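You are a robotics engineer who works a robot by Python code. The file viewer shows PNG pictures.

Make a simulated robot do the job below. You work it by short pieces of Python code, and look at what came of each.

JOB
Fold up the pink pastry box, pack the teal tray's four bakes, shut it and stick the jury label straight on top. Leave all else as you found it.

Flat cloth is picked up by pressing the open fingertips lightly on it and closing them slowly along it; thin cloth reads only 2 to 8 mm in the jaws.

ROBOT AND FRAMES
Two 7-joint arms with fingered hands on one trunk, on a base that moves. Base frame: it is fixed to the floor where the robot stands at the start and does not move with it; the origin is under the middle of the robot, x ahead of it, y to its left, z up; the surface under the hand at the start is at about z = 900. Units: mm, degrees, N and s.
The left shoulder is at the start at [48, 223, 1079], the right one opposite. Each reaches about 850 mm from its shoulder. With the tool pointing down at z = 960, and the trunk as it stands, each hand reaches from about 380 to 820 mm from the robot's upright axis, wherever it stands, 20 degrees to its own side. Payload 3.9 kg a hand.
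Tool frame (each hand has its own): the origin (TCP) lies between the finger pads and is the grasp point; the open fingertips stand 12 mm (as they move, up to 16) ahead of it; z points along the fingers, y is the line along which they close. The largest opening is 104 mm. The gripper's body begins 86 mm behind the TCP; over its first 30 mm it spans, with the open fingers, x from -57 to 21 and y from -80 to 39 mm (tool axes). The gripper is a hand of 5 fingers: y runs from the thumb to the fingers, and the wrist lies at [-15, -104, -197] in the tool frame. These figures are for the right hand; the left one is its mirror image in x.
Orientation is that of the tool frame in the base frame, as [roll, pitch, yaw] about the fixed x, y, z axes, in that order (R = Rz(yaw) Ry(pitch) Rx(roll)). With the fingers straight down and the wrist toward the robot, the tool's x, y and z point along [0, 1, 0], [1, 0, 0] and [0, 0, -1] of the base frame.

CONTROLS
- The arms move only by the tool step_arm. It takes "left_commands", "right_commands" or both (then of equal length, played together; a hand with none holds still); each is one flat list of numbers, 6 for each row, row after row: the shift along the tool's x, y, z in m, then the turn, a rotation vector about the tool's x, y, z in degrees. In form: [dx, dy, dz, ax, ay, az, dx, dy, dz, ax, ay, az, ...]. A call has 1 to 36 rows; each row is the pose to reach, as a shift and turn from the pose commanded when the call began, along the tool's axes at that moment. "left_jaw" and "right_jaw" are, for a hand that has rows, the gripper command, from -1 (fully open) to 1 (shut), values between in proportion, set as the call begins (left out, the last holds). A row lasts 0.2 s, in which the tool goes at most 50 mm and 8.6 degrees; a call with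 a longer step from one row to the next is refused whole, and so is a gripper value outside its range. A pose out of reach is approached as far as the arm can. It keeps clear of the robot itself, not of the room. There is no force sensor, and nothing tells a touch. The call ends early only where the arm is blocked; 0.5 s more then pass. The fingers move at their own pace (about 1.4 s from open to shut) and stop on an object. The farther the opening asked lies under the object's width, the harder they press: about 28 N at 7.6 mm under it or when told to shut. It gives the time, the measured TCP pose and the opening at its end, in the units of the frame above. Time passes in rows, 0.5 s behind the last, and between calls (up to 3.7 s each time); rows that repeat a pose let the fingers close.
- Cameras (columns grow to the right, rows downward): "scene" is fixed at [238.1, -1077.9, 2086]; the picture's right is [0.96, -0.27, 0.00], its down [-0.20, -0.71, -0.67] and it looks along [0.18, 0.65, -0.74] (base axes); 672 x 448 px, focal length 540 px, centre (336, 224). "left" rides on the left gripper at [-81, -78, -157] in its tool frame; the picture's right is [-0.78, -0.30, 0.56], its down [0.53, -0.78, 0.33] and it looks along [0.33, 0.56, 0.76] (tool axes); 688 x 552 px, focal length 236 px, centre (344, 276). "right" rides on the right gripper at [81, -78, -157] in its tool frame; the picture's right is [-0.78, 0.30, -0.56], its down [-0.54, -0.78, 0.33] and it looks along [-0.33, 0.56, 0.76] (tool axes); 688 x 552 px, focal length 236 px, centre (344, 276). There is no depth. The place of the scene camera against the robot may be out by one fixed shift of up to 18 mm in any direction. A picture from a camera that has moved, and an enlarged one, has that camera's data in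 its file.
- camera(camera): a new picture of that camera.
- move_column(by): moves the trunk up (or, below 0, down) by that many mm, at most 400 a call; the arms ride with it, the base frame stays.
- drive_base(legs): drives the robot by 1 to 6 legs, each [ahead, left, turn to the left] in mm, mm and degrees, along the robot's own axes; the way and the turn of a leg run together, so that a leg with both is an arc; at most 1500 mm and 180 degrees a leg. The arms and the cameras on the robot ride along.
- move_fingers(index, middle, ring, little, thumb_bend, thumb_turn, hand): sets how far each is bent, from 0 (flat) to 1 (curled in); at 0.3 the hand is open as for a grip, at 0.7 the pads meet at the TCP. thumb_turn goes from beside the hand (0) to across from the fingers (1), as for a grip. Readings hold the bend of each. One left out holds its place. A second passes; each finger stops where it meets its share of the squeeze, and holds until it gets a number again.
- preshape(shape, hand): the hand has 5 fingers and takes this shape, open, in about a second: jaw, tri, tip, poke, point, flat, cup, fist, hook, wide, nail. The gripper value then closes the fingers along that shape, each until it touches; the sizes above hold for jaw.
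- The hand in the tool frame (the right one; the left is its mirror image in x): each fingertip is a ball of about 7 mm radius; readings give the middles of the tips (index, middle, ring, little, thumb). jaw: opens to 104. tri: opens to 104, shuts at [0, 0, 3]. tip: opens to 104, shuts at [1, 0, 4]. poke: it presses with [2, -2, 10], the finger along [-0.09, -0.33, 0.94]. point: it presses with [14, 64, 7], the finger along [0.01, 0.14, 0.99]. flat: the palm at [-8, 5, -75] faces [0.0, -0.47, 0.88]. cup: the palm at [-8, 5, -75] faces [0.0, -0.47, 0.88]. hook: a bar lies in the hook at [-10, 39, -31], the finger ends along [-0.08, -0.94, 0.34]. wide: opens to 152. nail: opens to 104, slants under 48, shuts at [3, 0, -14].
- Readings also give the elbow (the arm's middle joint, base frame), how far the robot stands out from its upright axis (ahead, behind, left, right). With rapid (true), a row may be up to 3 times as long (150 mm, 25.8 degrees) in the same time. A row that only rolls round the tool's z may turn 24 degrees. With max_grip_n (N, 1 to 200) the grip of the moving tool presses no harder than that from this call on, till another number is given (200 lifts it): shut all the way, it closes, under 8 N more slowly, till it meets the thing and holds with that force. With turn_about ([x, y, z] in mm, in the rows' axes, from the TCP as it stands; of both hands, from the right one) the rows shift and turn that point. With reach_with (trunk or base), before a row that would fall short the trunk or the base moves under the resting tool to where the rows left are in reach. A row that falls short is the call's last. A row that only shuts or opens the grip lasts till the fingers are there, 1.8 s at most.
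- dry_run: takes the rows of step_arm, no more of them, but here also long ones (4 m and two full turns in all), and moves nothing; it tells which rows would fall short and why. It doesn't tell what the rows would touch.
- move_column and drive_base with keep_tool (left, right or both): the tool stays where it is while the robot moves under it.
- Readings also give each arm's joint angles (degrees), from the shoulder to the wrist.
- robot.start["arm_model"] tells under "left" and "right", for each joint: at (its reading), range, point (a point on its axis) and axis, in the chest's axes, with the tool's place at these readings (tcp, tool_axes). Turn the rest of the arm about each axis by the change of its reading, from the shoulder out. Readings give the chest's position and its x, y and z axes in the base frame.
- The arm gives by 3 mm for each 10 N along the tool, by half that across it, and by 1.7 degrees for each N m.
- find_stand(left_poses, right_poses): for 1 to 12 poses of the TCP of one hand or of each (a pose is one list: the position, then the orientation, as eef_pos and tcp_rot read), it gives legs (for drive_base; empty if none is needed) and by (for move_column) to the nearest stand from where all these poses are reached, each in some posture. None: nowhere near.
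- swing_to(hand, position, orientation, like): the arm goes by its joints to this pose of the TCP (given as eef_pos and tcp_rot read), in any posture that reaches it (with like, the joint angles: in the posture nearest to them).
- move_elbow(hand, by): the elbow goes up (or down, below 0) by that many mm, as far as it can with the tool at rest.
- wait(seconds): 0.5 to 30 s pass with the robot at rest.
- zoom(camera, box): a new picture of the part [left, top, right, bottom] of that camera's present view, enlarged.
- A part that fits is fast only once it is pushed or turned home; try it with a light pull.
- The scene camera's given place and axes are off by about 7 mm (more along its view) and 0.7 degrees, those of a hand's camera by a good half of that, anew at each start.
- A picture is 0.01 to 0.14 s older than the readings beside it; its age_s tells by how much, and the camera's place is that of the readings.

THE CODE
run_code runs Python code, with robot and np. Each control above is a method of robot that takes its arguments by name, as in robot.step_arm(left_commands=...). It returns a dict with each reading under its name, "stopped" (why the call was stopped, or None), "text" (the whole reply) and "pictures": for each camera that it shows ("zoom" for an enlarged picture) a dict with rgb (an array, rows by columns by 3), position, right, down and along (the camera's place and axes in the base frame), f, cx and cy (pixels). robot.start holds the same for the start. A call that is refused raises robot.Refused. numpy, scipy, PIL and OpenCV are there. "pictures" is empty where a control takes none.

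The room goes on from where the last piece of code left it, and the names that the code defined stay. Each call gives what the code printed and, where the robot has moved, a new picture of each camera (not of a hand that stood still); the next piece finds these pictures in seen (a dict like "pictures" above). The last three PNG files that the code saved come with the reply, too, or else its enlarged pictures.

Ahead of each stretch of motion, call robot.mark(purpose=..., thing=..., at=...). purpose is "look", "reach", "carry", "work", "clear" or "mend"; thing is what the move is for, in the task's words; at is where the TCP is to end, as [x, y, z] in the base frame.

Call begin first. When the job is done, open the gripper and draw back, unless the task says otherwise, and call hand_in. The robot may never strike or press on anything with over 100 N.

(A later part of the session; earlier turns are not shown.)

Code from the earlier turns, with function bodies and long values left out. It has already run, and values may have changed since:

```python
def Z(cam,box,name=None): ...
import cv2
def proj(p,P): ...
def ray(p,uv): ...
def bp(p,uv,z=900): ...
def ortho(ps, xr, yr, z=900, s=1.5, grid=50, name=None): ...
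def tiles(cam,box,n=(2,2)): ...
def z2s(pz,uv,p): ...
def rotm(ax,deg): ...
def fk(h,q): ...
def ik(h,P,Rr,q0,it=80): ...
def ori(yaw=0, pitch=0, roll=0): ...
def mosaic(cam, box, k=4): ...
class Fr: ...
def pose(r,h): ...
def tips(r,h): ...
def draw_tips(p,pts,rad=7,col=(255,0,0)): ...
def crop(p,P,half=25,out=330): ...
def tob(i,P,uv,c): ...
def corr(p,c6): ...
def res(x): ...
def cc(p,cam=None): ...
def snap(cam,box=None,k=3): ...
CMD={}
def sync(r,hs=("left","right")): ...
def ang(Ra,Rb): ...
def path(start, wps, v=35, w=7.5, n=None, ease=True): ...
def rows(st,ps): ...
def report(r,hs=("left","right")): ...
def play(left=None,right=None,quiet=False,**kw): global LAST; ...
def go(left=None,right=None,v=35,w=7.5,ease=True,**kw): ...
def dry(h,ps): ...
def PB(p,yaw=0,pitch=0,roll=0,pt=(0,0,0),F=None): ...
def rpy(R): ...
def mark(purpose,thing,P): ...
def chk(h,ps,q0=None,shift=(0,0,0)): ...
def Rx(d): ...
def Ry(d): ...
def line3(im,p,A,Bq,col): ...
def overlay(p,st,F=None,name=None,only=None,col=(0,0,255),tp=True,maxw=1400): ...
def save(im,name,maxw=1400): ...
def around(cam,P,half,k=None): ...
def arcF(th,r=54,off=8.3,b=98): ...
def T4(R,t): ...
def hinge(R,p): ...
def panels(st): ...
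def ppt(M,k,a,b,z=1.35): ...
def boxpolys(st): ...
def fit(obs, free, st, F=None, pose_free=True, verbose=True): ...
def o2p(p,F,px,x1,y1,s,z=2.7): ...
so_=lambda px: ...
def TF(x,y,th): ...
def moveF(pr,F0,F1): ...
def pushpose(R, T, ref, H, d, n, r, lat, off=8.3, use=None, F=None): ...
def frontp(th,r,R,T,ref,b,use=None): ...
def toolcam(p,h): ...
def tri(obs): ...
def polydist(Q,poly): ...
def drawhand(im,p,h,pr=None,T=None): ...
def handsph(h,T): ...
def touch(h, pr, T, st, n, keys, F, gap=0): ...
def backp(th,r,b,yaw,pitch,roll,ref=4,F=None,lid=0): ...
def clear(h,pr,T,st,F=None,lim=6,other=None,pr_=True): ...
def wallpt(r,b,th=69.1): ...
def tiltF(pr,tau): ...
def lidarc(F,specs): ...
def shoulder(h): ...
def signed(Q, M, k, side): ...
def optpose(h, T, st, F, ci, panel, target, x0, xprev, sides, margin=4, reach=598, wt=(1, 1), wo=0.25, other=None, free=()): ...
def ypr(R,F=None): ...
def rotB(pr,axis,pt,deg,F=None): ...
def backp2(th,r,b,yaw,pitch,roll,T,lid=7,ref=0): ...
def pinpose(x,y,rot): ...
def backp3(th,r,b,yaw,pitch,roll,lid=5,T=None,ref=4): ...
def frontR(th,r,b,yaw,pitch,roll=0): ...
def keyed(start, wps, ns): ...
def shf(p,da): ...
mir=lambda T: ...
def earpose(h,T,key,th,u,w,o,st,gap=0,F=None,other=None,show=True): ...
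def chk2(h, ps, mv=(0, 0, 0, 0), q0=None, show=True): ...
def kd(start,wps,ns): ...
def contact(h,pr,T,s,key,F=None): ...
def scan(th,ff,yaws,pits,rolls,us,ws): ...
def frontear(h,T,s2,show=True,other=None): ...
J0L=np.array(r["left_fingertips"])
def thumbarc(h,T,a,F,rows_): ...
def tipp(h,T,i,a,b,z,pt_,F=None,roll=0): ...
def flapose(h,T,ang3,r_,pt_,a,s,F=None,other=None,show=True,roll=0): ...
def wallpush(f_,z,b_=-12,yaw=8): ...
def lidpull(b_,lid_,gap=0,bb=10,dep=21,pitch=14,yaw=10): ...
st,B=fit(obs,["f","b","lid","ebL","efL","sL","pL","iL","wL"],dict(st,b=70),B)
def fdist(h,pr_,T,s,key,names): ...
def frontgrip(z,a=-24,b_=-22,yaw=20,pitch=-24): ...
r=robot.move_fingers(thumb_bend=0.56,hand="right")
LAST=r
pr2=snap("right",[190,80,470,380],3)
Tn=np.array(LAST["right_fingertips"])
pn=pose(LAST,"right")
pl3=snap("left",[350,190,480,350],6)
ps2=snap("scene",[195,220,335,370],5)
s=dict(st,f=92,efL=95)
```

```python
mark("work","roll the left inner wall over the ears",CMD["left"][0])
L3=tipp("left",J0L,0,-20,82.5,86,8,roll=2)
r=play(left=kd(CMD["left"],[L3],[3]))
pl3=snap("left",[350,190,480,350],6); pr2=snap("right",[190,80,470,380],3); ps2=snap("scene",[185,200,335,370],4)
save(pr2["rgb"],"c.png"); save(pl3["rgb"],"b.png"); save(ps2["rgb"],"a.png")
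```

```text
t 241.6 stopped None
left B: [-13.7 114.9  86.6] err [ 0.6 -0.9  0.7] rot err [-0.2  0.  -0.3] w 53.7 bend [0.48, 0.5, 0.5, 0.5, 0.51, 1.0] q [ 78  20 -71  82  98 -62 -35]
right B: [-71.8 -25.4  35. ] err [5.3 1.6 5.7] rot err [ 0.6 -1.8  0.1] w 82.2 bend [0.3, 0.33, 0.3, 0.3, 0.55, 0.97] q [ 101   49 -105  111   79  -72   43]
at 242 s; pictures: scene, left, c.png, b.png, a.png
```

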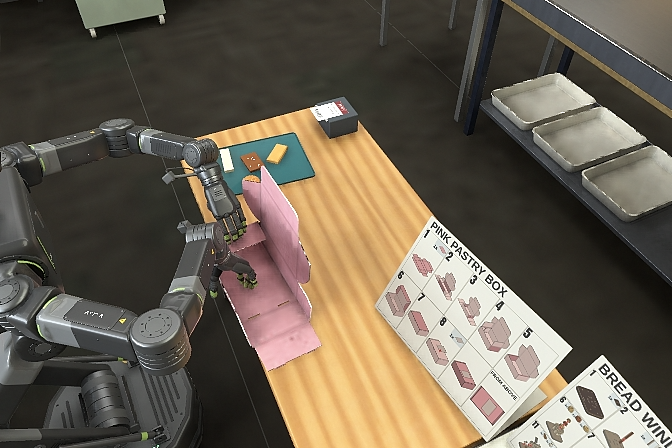

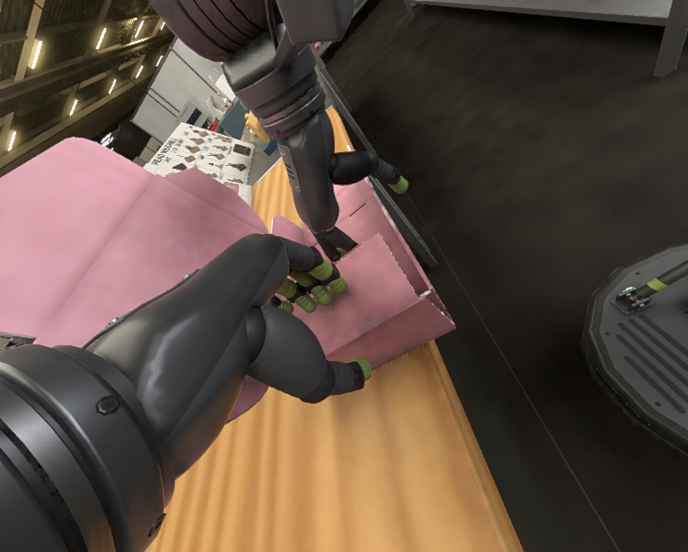

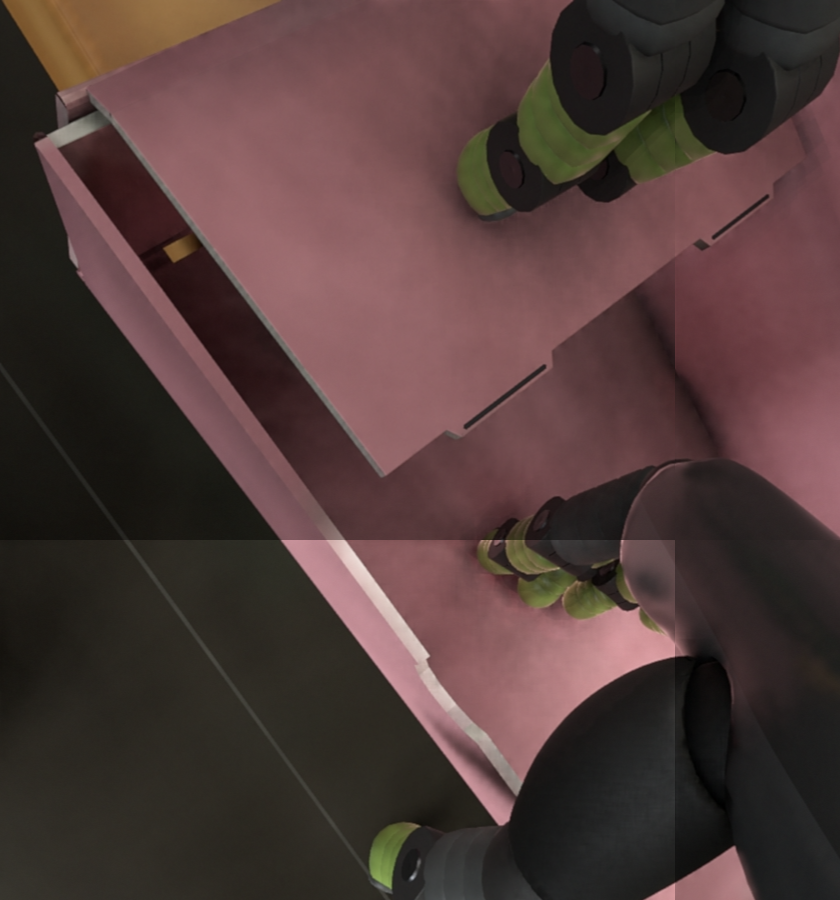

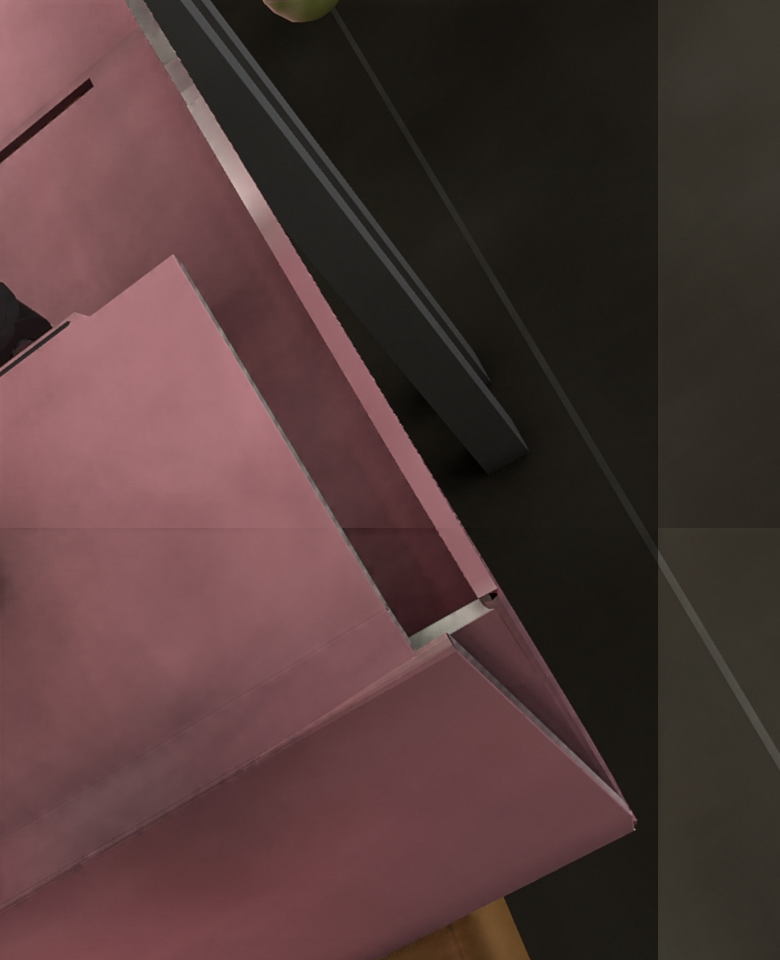

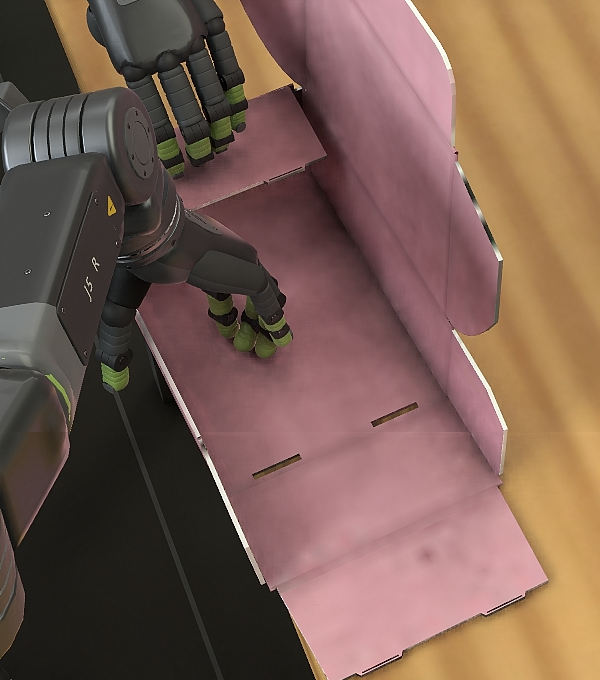

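```python
J0L=np.array(LAST["left_fingertips"]); J0L[:4,1]=[33,33,34,36]; J0L[4]=[0,-34.3,2.5]
Ws=[tipp("left",J0L,4,-14,137,67,6,roll=1),tipp("left",J0L,4,-14,133,57,3),tipp("left",J0L,4,-14,132.8,50,0)]
for p,(pl_,il_) in zip(Ws,[(90,12),(92,23),(92,32)]):
    print(B.l(p[0]+J0L@p[1].T).round().tolist(),end=""); clear("left",p,J0L,dict(st,b=88,f=88,sL=90,pL=pl_,iL=il_,ebL=90,efL=90),lim=12,other=(pose(LAST,"right"),Tn))
r=play(left=kd(CMD["left"],Ws,[2,2,2]))
pl3=snap("left",[250,170,500,420],3); pr2=snap("right",[150,20,500,380],3); ps2=snap("scene",[185,180,335,370],4)
s=dict(st,b=87,f=87,sL=90,pL=92,iL=32,ebL=90,efL=90)
overlay(pr2,s,B,"c.png",tp=False); save(pl3["rgb"],"b.png"); overlay(ps2,s,B,"a.png",tp=False);
```

```text
[[-20.0, 70.0, 73.0], [-3.0, 70.0, 73.0], [12.0, 69.0, 77.0], [28.0, 69.0, 89.0], [-14.0, 137.0, 67.0]]   index3/iL- -1; thumb3/sL- 4; thumb3/pL+ 6; thumb3/efL- 7
[[-20.0, 66.0, 59.0], [-3.0, 66.0, 59.0], [12.0, 65.0, 63.0], [28.0, 64.0, 75.0], [-14.0, 133.0, 57.0]]   middle3/iL- -1; thumb3/sL- -0; thumb3/efL- 3; thumb3/pL+ 6; index1/other palm 31
[[-20.0, 66.0, 49.0], [-3.0, 66.0, 48.0], [12.0, 65.0, 53.0], [28.0, 63.0, 64.0], [-14.0, 133.0, 50.0]]   middle3/iL- -1; thumb3/sL- -0; thumb3/efL- 3; thumb2/pL+ 6; index1/other palm 30
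t 243.3 stopped None
left B: [-13.6  98.2  53.3] err [ 0.4 -0.3  0.8] rot err [-0.2 -0.1  0. ] w 51.9 bend [0.5, 0.5, 0.5, 0.5, 0.51, 1.0] q [ 79  13 -76  76  94 -66 -32]
right B: [-72.1 -25.3  35.2] err [5.  1.7 5.9] rot err [ 0.7 -1.9  0.1] w 82.8 bend [0.3, 0.33, 0.3, 0.3, 0.55, 0.97] q [ 101   49 -105  111   79  -72   43]
at 243 s; pictures: scene, left, c.png, b.png, a.png
```

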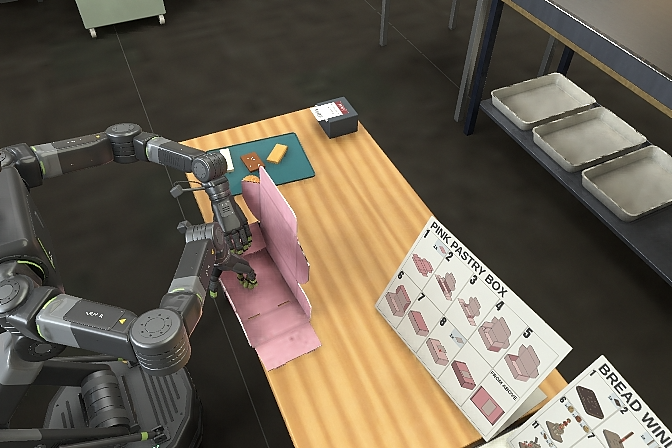

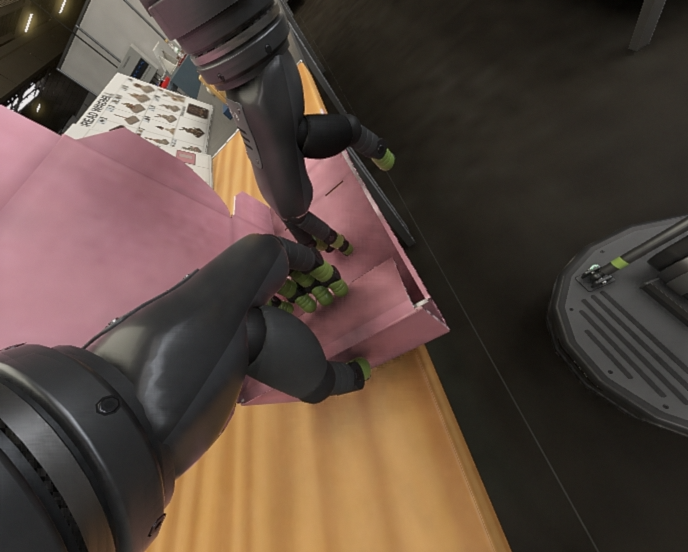

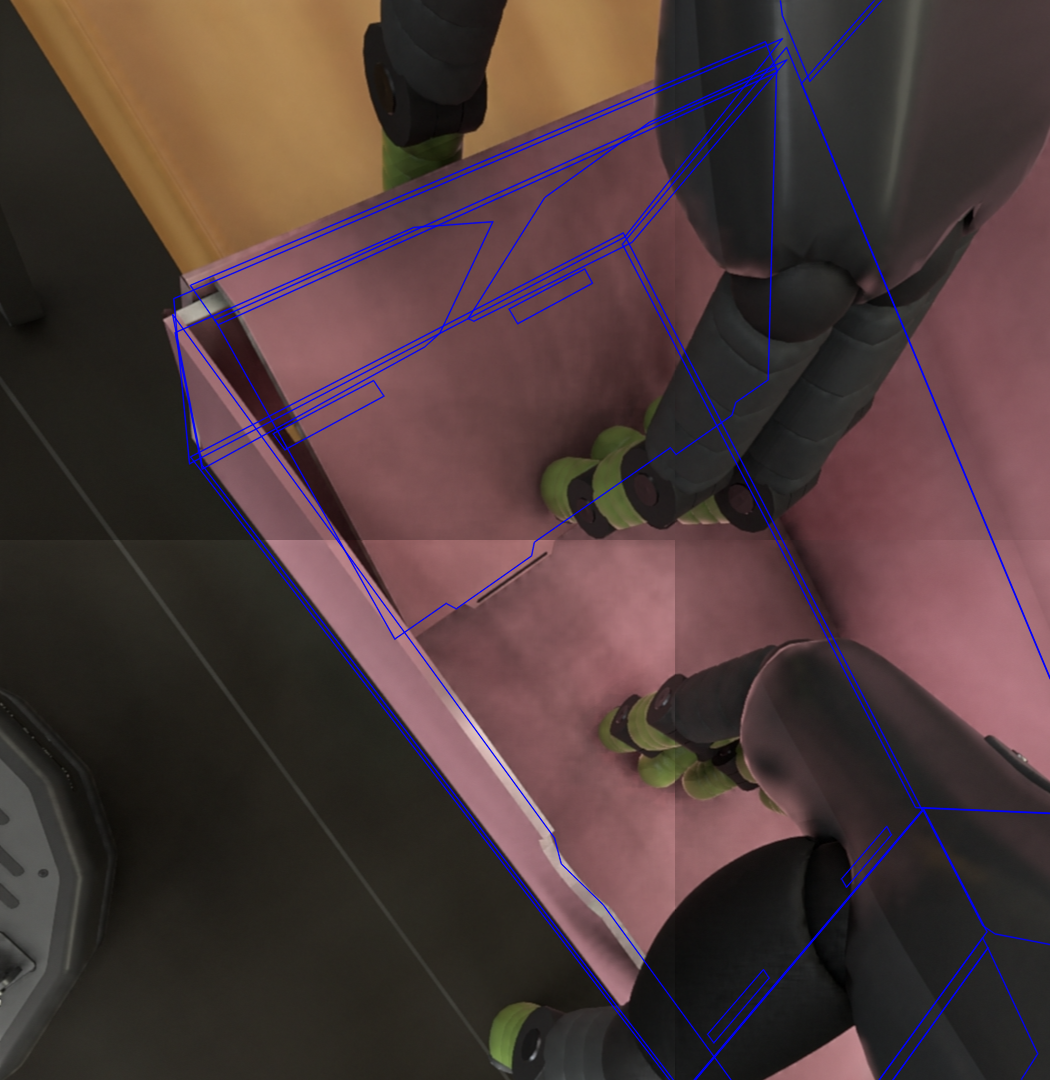

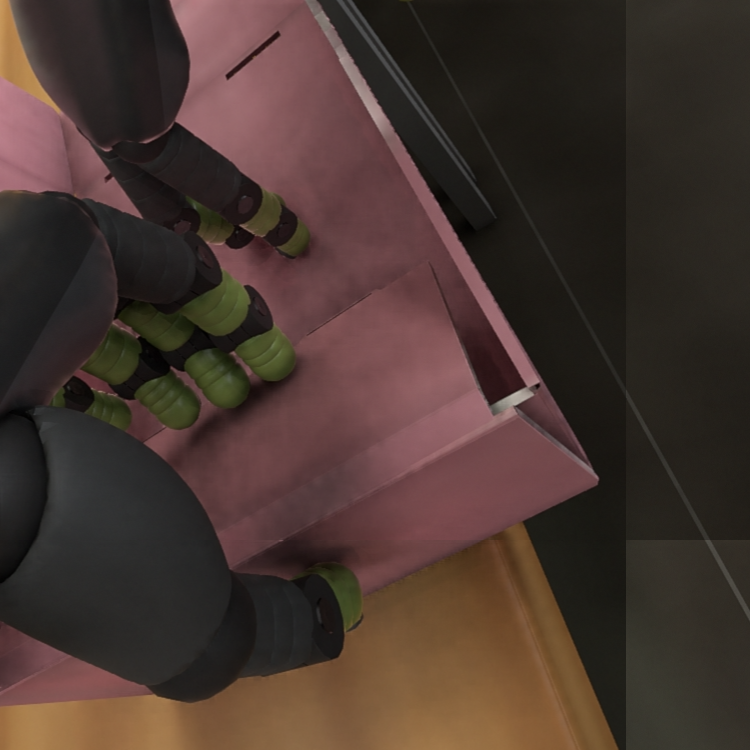

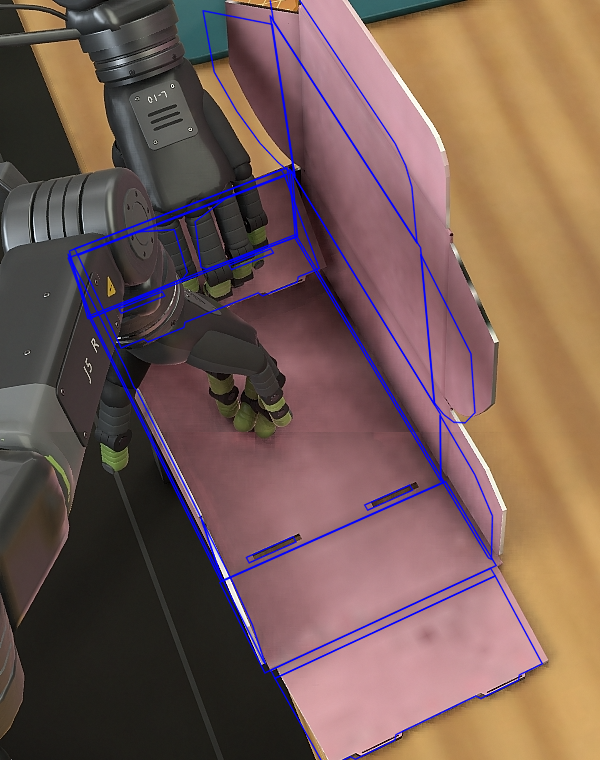

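```python
obs=[(ps2,(275,547),"base",-41.7,-116.7),(ps2,(394,494),"base",41.7,-116.7),(ps2,(548,661),"iR",73,-273.7),(ps2,(503,510),"ebR",134,-194.6,0),(ps2,(452,236),"lid",305.7,-112,0),(pr2,(184,277),"sL",-80,197,0),(pr2,(166,319),"f",-151.7,120.6,0),(pr2,(197,457),"base",-79,123,0),(pr2,(548,832),"f",-151.7,9.5,0),
(pl3,(598,481),"base",-79.5,124,0),(pl3,(514,408),"sL",-80,197,0),(pl3,(536,385),"f",-151.7,120.6,0),(pl3,(430,263),"iL",-73,273.7,-1.35),(pl3,(253,55),"base",-41.7,-116.7),(pr2,(512,575),"iL",-42,275.2,-1.35)]
st,B=fit(obs,["f","b","lid","sL","iL"],dict(st,f=84,b=82,sL=90,pL=78,iL=45,ebL=90,efL=90),B)
print(B.l(tips(LAST,"left")).round(1))
r=play(left=kd(CMD["left"],[PB([-16,110.8,42],-90,0)],[3]),left_jaw=0.45); print(B.l(tips(LAST,"left")).round(1))
pl3=snap("left",[250,170,500,420],3); pr2=snap("right",[150,20,500,380],3)
save(pr2["rgb"],"c.png"); save(pl3["rgb"],"b.png")
```

```text
pose [ 251.9 -180.7] 13.67 {'f': 85.3, 'b': 84.1, 'lid': 1.2, 'sL': 90.3, 'iL': 46.0} res [ 0.8  0.6 -0.4  1.  -0.1 -0.   0.2  0.6  0.   0.1  0.2  2.   0.5  0.2  0.9 -0.3  1.1  2.   1.7  1.5  1.3  1.6  0.7  1.6 -0.5 -0.1 -0.   1.8 -0.5 -0.1]
[[-22.4  64.9  50. ]
 [ -5.4  65.5  49.4]
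 [ 10.1  63.9  53.8]
 [ 26.1  61.9  65.2]
 [-16.  132.9  49.9]]
t 244.4 stopped None
left B: [-15.  110.8  42.8] err [1.  0.  0.8] rot err [-0.2 -0.1 -0.2] w 39.4 bend [0.55, 0.55, 0.57, 0.59, 0.56, 1.0] q [ 78  15 -77  77  95 -64 -34]
right B: [-75.  -25.   35.2] err [5.2 1.6 5.9] rot err [ 0.7 -1.9  0.2] w 82.8 bend [0.3, 0.33, 0.3, 0.3, 0.55, 0.97] q [ 100   49 -105  111   78  -71   43]
[[-20.3  84.1  38.3]
 [ -4.1  84.7  40.2]
 [ 11.3  85.8  42.6]
 [ 26.8  87.1  54.3]
 [-14.7 133.2  41.2]]
at 245 s; pictures: scene, left, c.png, b.png
```

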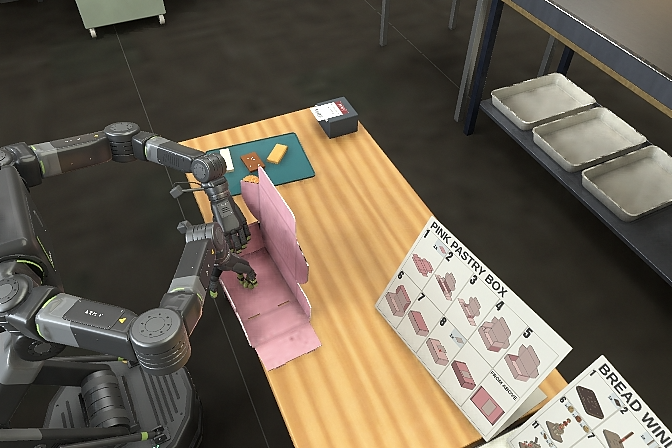

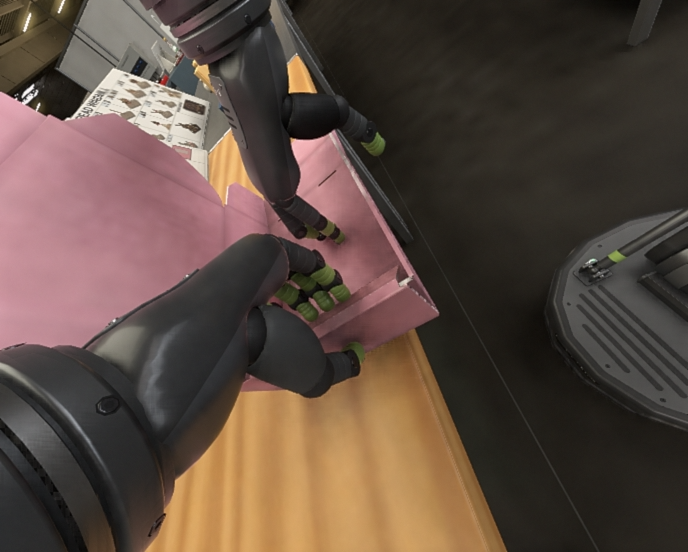

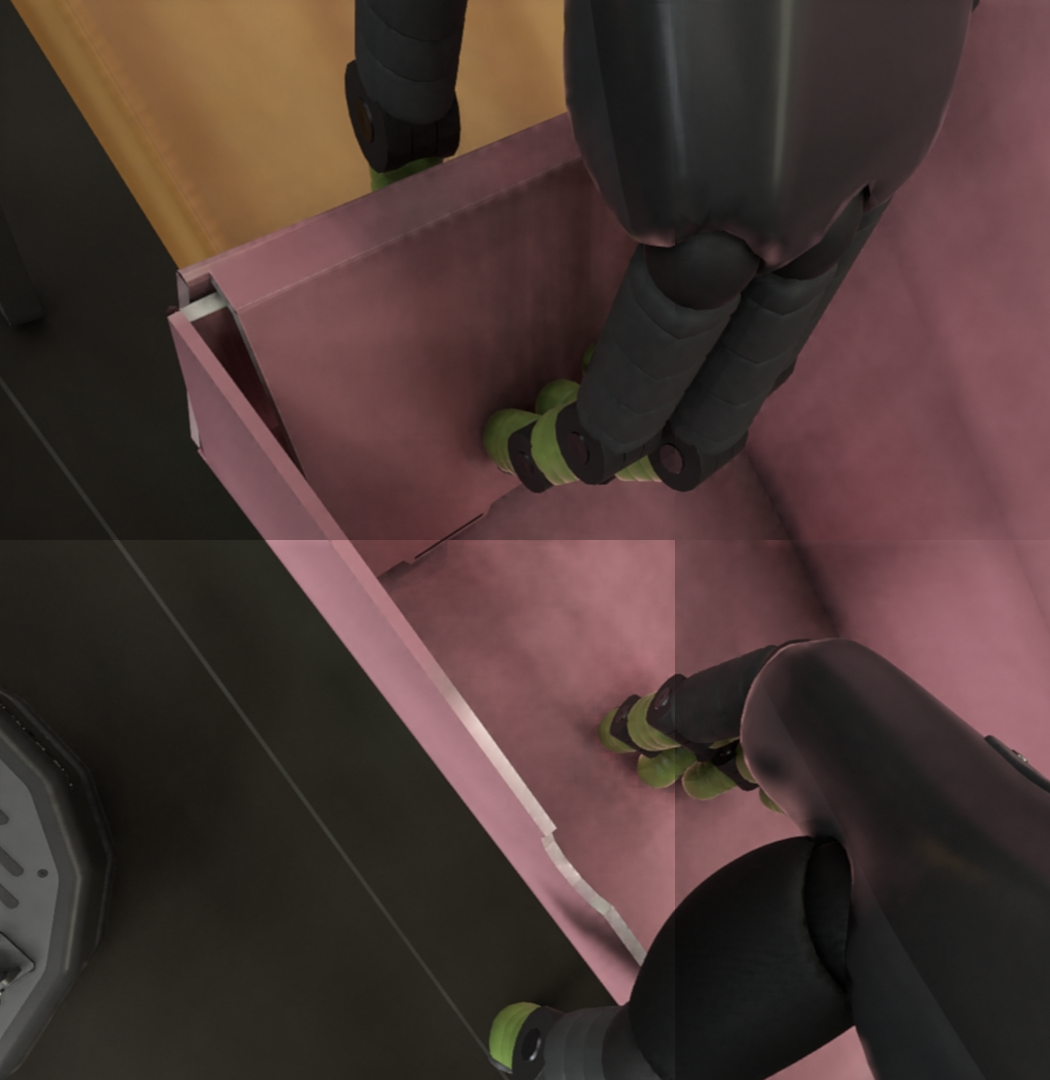

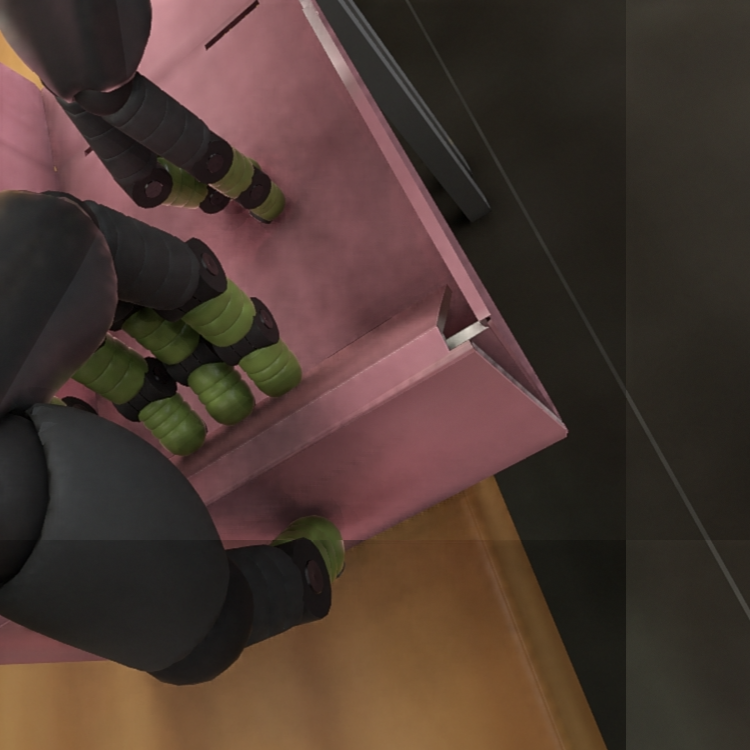

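```python
p=PB([-14,120.3,33],-90,0)
r=play(left=kd(CMD["left"],[p],[3])+[p]*3,left_jaw=1); print(B.l(tips(LAST,"left")).round(1)); print([l for l in r["text"].split("\n") if not l.startswith(("left_","right_","chest","robot","stands","trunk"))])
pl3=snap("left",[250,170,500,420],3); pr2=snap("right",[190,60,430,260],5); ps2=snap("scene",[195,200,295,290],6)
save(pr2["rgb"],"c.png"); save(pl3["rgb"],"b.png"); save(cv2.resize(ps2["rgb"],None,fx=1.5,fy=1.5,interpolation=cv2.INTER_CUBIC),"a.png")
```

```text
t 246.3 stopped None
left B: [-13.7 119.2  35.1] err [ 0.3 -1.1  2.1] rot err [-0.5 -0.2 -0.1] w 24.7 bend [0.59, 0.59, 0.58, 0.64, 0.63, 1.0] q [ 77  16 -77  77  95 -64 -35]
right B: [-75.1 -25.1  35.2] err [5.1 1.5 5.9] rot err [ 0.7 -1.9  0.2] w 83.0 bend [0.3, 0.33, 0.3, 0.3, 0.55, 0.97] q [ 100   49 -105  111   78  -71   43]
[[-19.9  98.2  31.2]
 [ -2.6  98.9  31.9]
 [ 12.8  96.7  35.5]
 [ 28.2 103.   48. ]
 [-14.2 130.7  33.1]]
['t: 246.3', "left joints allow a turn about the tool's z of: [70.0, -140.0]"]
at 246 s; pictures: scene, left, c.png, b.png, a.png
```

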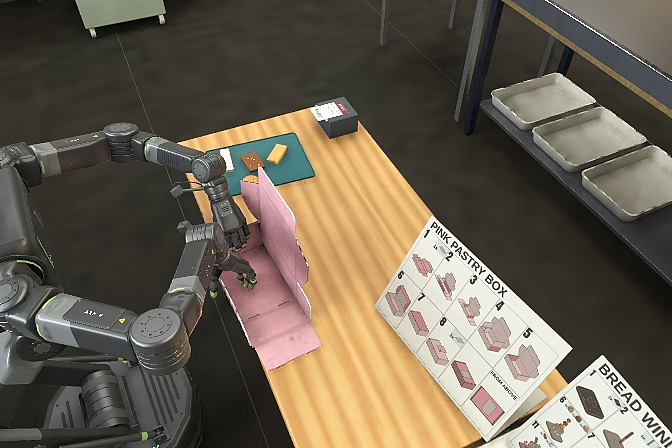

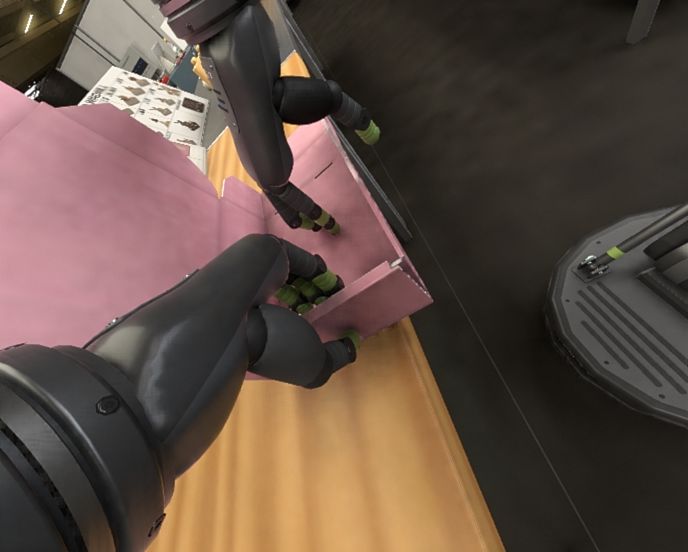

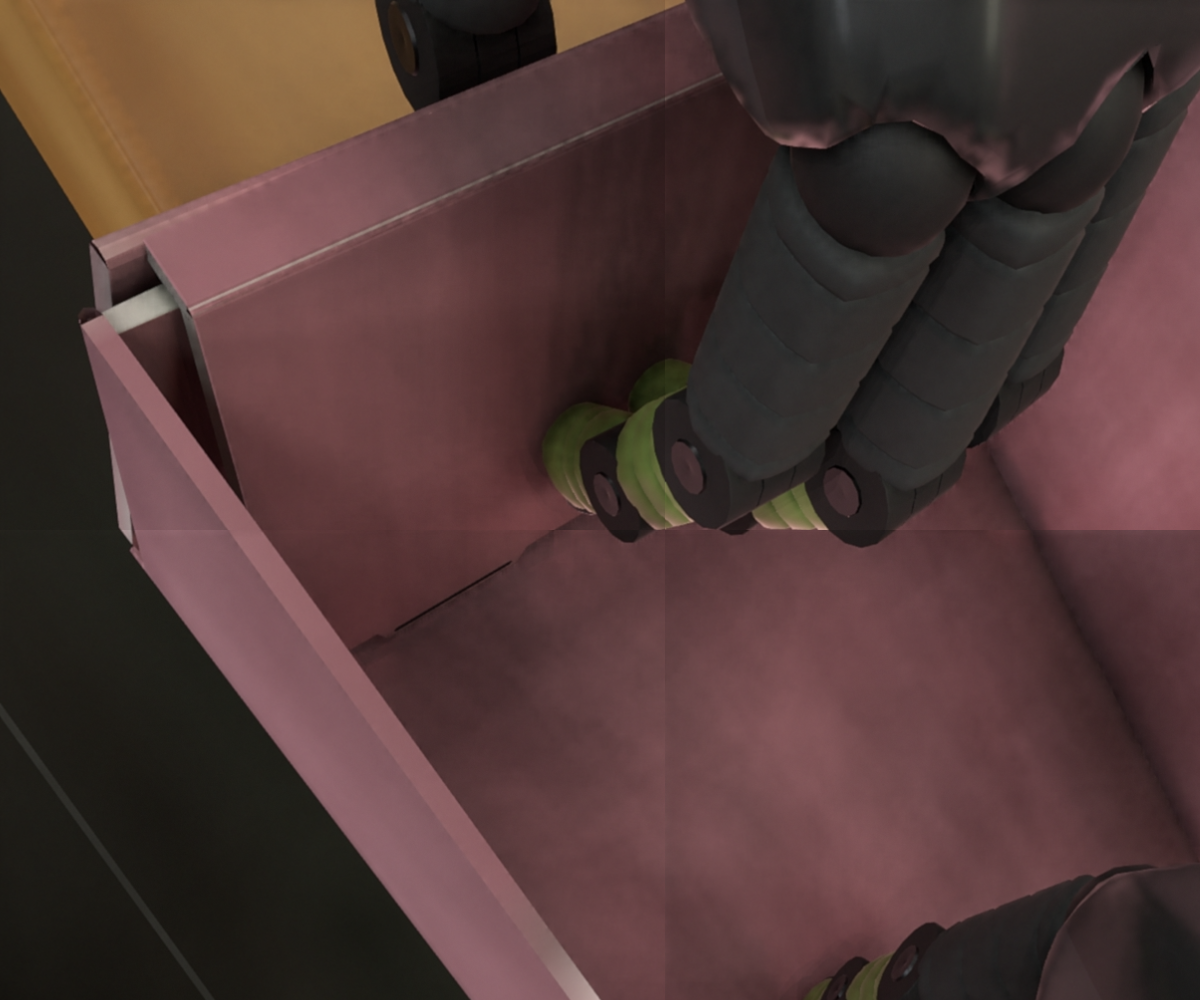

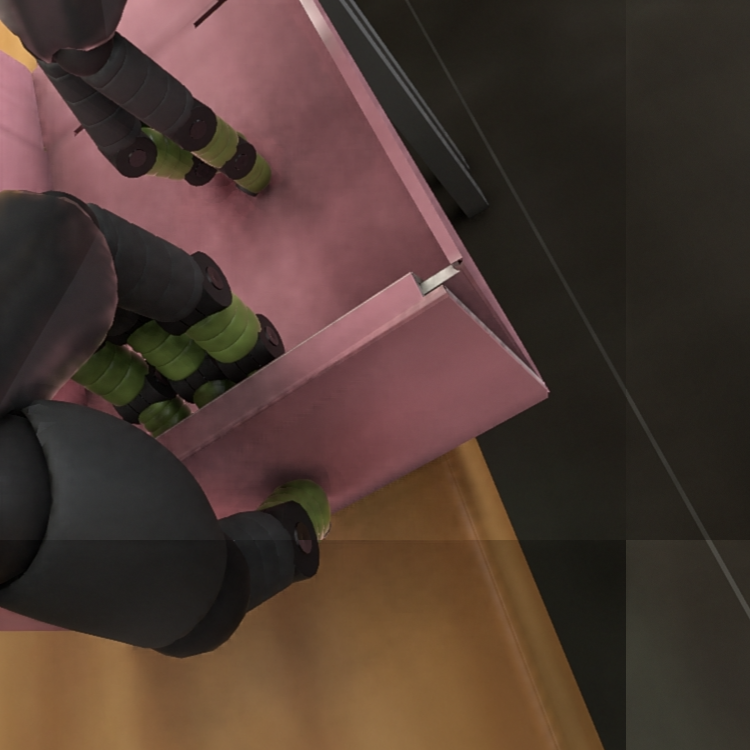

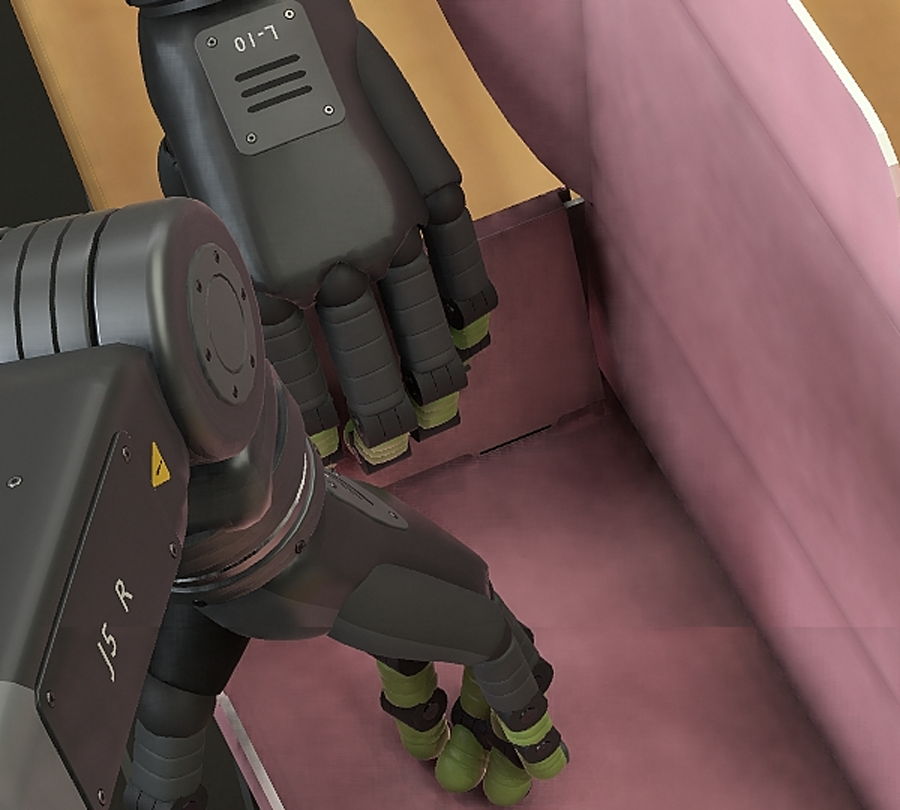

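```python
pr3=snap("right",[190,60,430,260],5); print(np.abs(pr3["rgb"].astype(int)-pr2["rgb"]).mean())
obs=[(pr3,(97,244),"sL",-80,197,0),(pr3,(92,318),"f",-151.7,120.6,0),(pr3,(190,310),"iL",-76,203.5,-1.35),(pr3,(150,250),"pL",-76,197,-1.35),(pr3,(455,597),"iL",-42,275.2,-1.35),(ps2,(345,293),"iL",42,275.2,-1.35),(pl3,(412,273),"iL",-76,203.5,-1.35),(pl3,(445,288),"sL",-80,197,0),(pl3,(457,263),"f",-151.7,120.6,0),(pl3,(548,392),"base",-79.5,124,0)]
s,_=fit(obs,["f","sL","pL","iL"],dict(st,sL=90,pL=80,iL=85),B,pose_free=False); M=panels(s); print(ppt(M,"iL",0,276.7,0).round(1),ppt(M,"iL",0,203.5,0).round(1))
overlay(pr3,s,B,"c.png");
```

```text
2.7862344444444442
pose [ 251.9 -180.7] 13.67 {'f': 86.4, 'sL': 89.2, 'pL': 85.8, 'iL': 76.1} res [ 0.1  2.1  0.2  0.7 -0.   1.2 -1.6 -0.9  0.4  0.9 -2.3 -0.5  0.1 -0.2  1.   1.   0.5  1.1  2.1  1.8]
[ 0.  94.4  6.2] [  0.  118.1  75.4]
at 246 s; pictures: c.png
```

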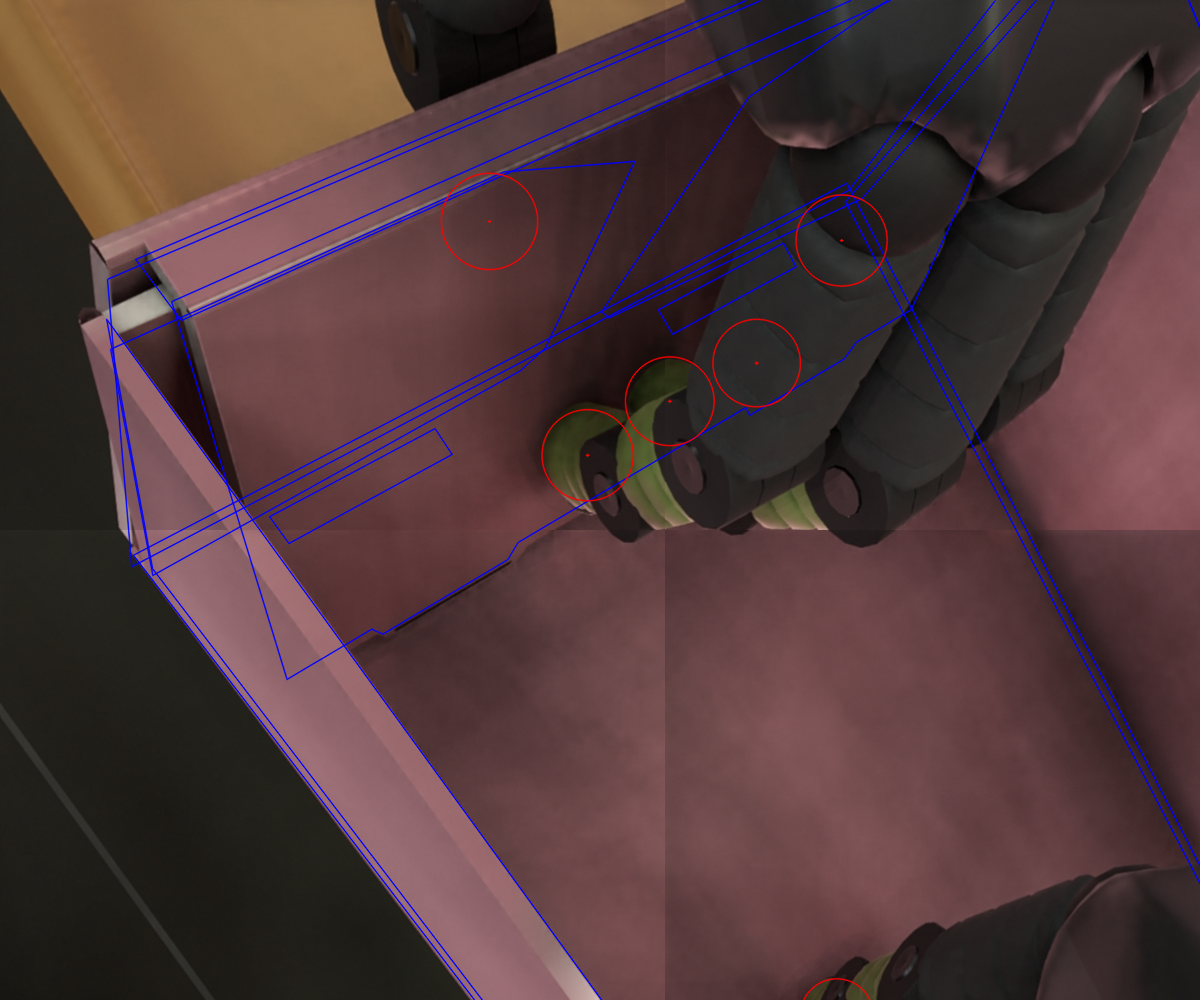

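```python
p1=PB([-14,120.6,20],-90,0); p2=PB([-14,120.8,27],-90,0)
r=play(left=kd(CMD["left"],[p1,p2],[2,2])+[p2]*3,left_jaw=1); print(B.l(tips(LAST,"left")).round(1)); print([l for l in r["text"].split("\n") if not l.startswith(("left_","right_","chest","robot","stands","trunk"))])
pl3=snap("left",[250,170,500,420],3); pr2=snap("right",[190,60,430,260],5); ps2=snap("scene",[195,200,295,290],6)
save(pr2["rgb"],"c.png"); save(pl3["rgb"],"b.png"); save(cv2.resize(ps2["rgb"],None,fx=1.5,fy=1.5,interpolation=cv2.INTER_CUBIC),"a.png")
```

```text
t 248.2 stopped None
left B: [-13.5 120.2  33.5] err [ 0.5 -0.6  6.5] rot err [-0.8 -0.3 -0.3] w 21.1 bend [0.63, 0.63, 0.63, 0.65, 0.63, 1.0] q [ 77  16 -76  77  95 -64 -36]
right B: [-76.1 -25.4  34.2] err [4.1 1.2 4.9] rot err [ 0.5 -1.9  0.1] w 83.9 bend [0.3, 0.32, 0.3, 0.3, 0.55, 0.97] q [ 100   49 -105  111   78  -71   43]
[[-20.5 103.1  30.4]
 [ -2.4 103.3  31. ]
 [ 14.1 103.6  34.1]
 [ 28.3 103.9  46.5]
 [-15.1 131.3  33. ]]
['t: 248.2', "left joints allow a turn about the tool's z of: [70.0, -140.0]"]
at 249 s; pictures: scene, left, c.png, b.png, a.png
```

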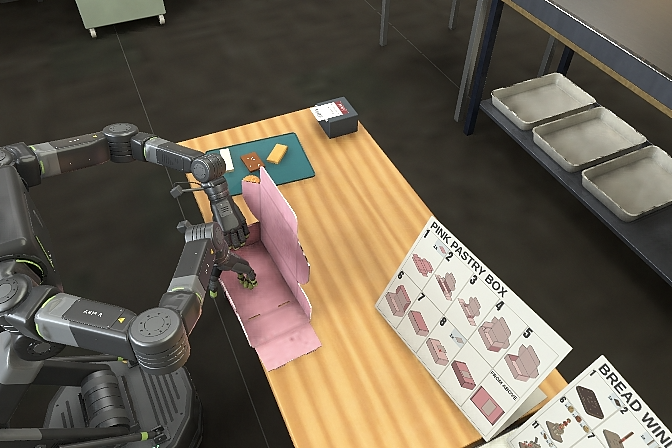

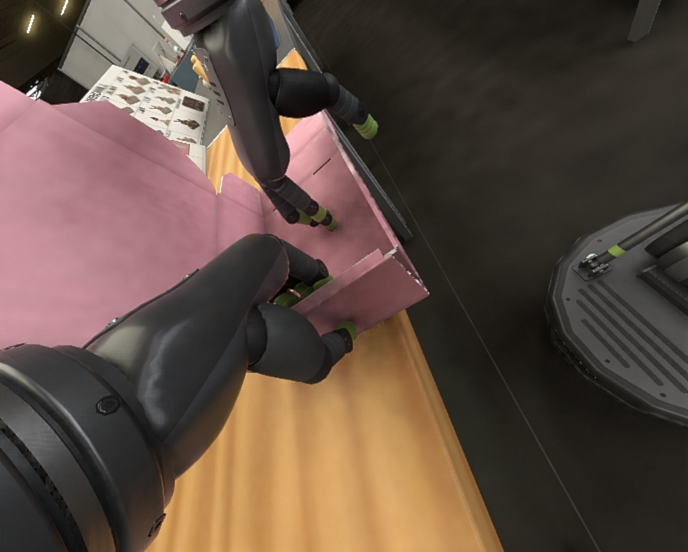

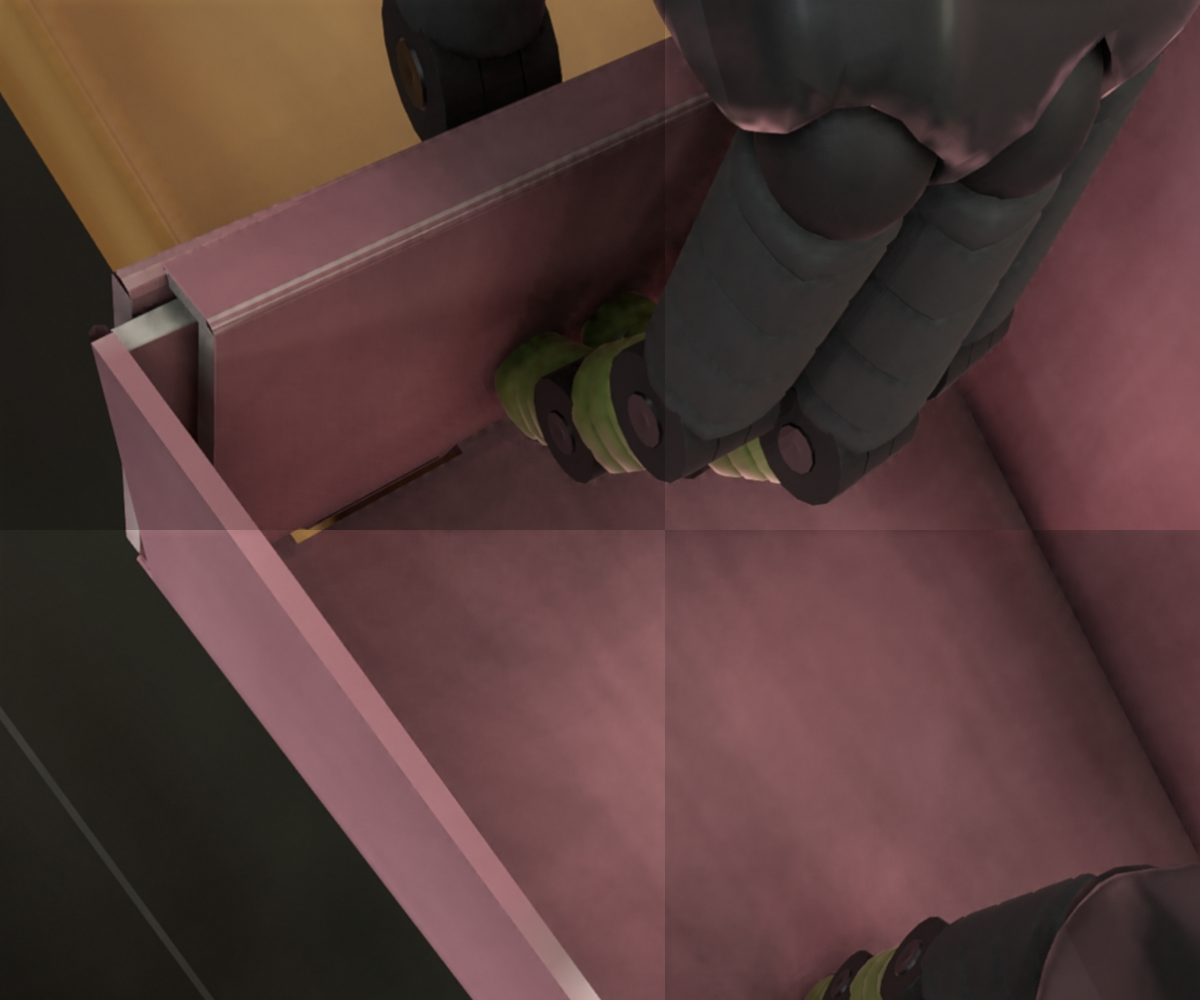

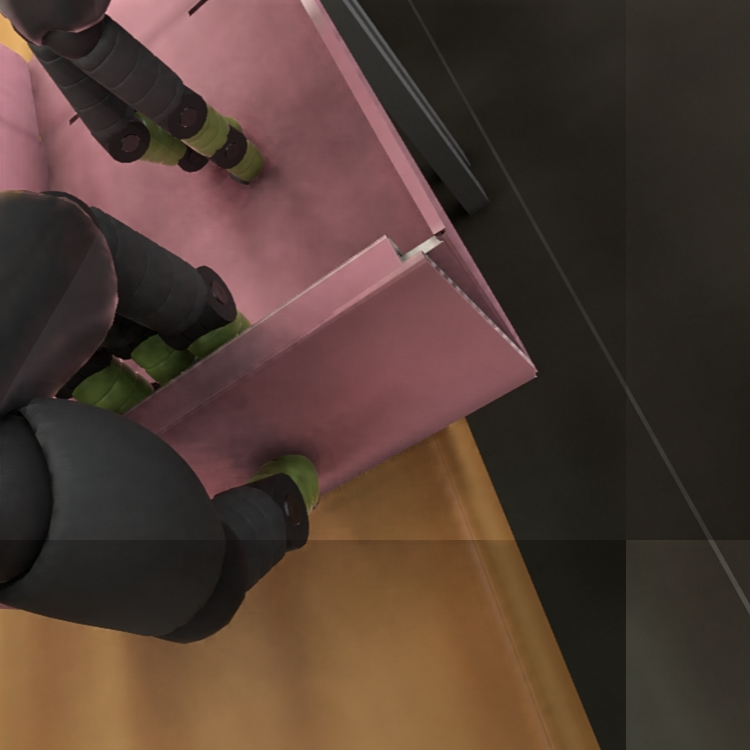

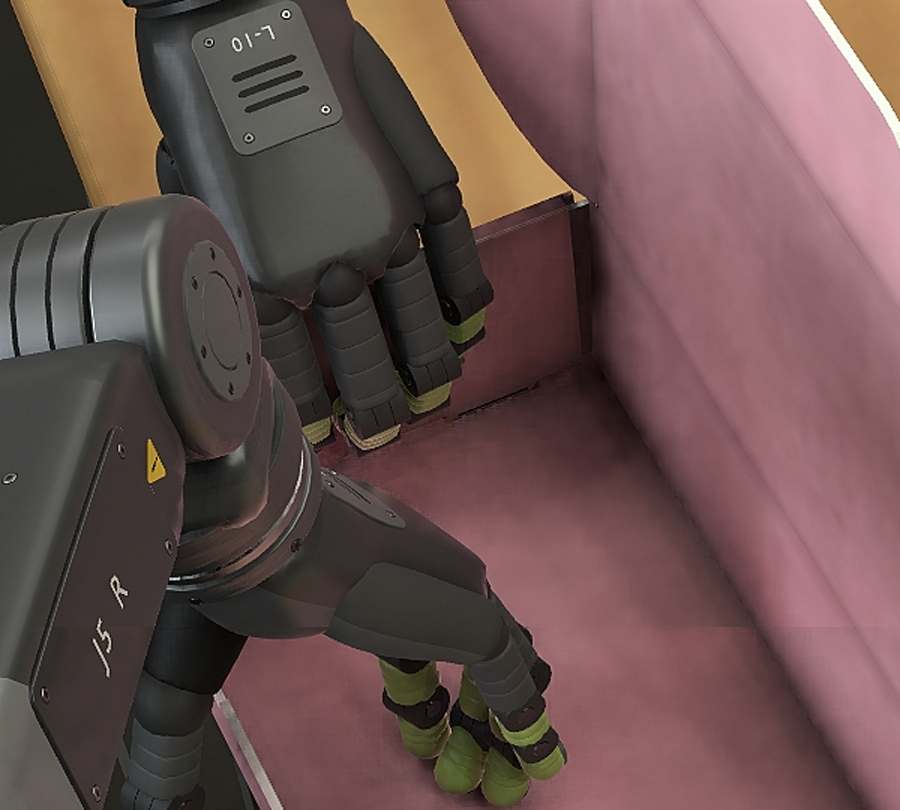

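```python
print([k for k in r.keys()])
pr2=snap("right",[230,130,310,190],6); ps2=snap("scene",[235,230,270,255],6)
up=lambda im,k,g=0.65: np.clip(255*(cv2.resize(im,None,fx=k,fy=k,interpolation=cv2.INTER_CUBIC)/255.)**g,0,255).astype(np.uint8)
save(up(pr2["rgb"],2.4),"c.png"); save(up(ps2["rgb"],5),"a.png")
pr=snap("right",[190,20,470,260],4); overlay(pr,dict(st,sL=90,pL=90,iL=90,f=86.5),B,"b.png",tp=False);
```

```text
['stopped', 'text', 't', 'left_eef_pos', 'left_tcp_rot', 'left_width', 'left_shape', 'left_bend', 'left_fingertips', 'left_joint angles', 'left_elbow', 'right_eef_pos', 'right_tcp_rot', 'right_width', 'right_shape', 'right_bend', 'right_fingertips', 'right_joint angles', 'right_elbow', "left joints allow a turn about the tool's z of", 'trunk travel left (down, up)', 'robot x, y, heading', 'stands out', 'chest position', 'chest axes', 'pictures']
at 249 s; pictures: c.png, a.png, b.png
```

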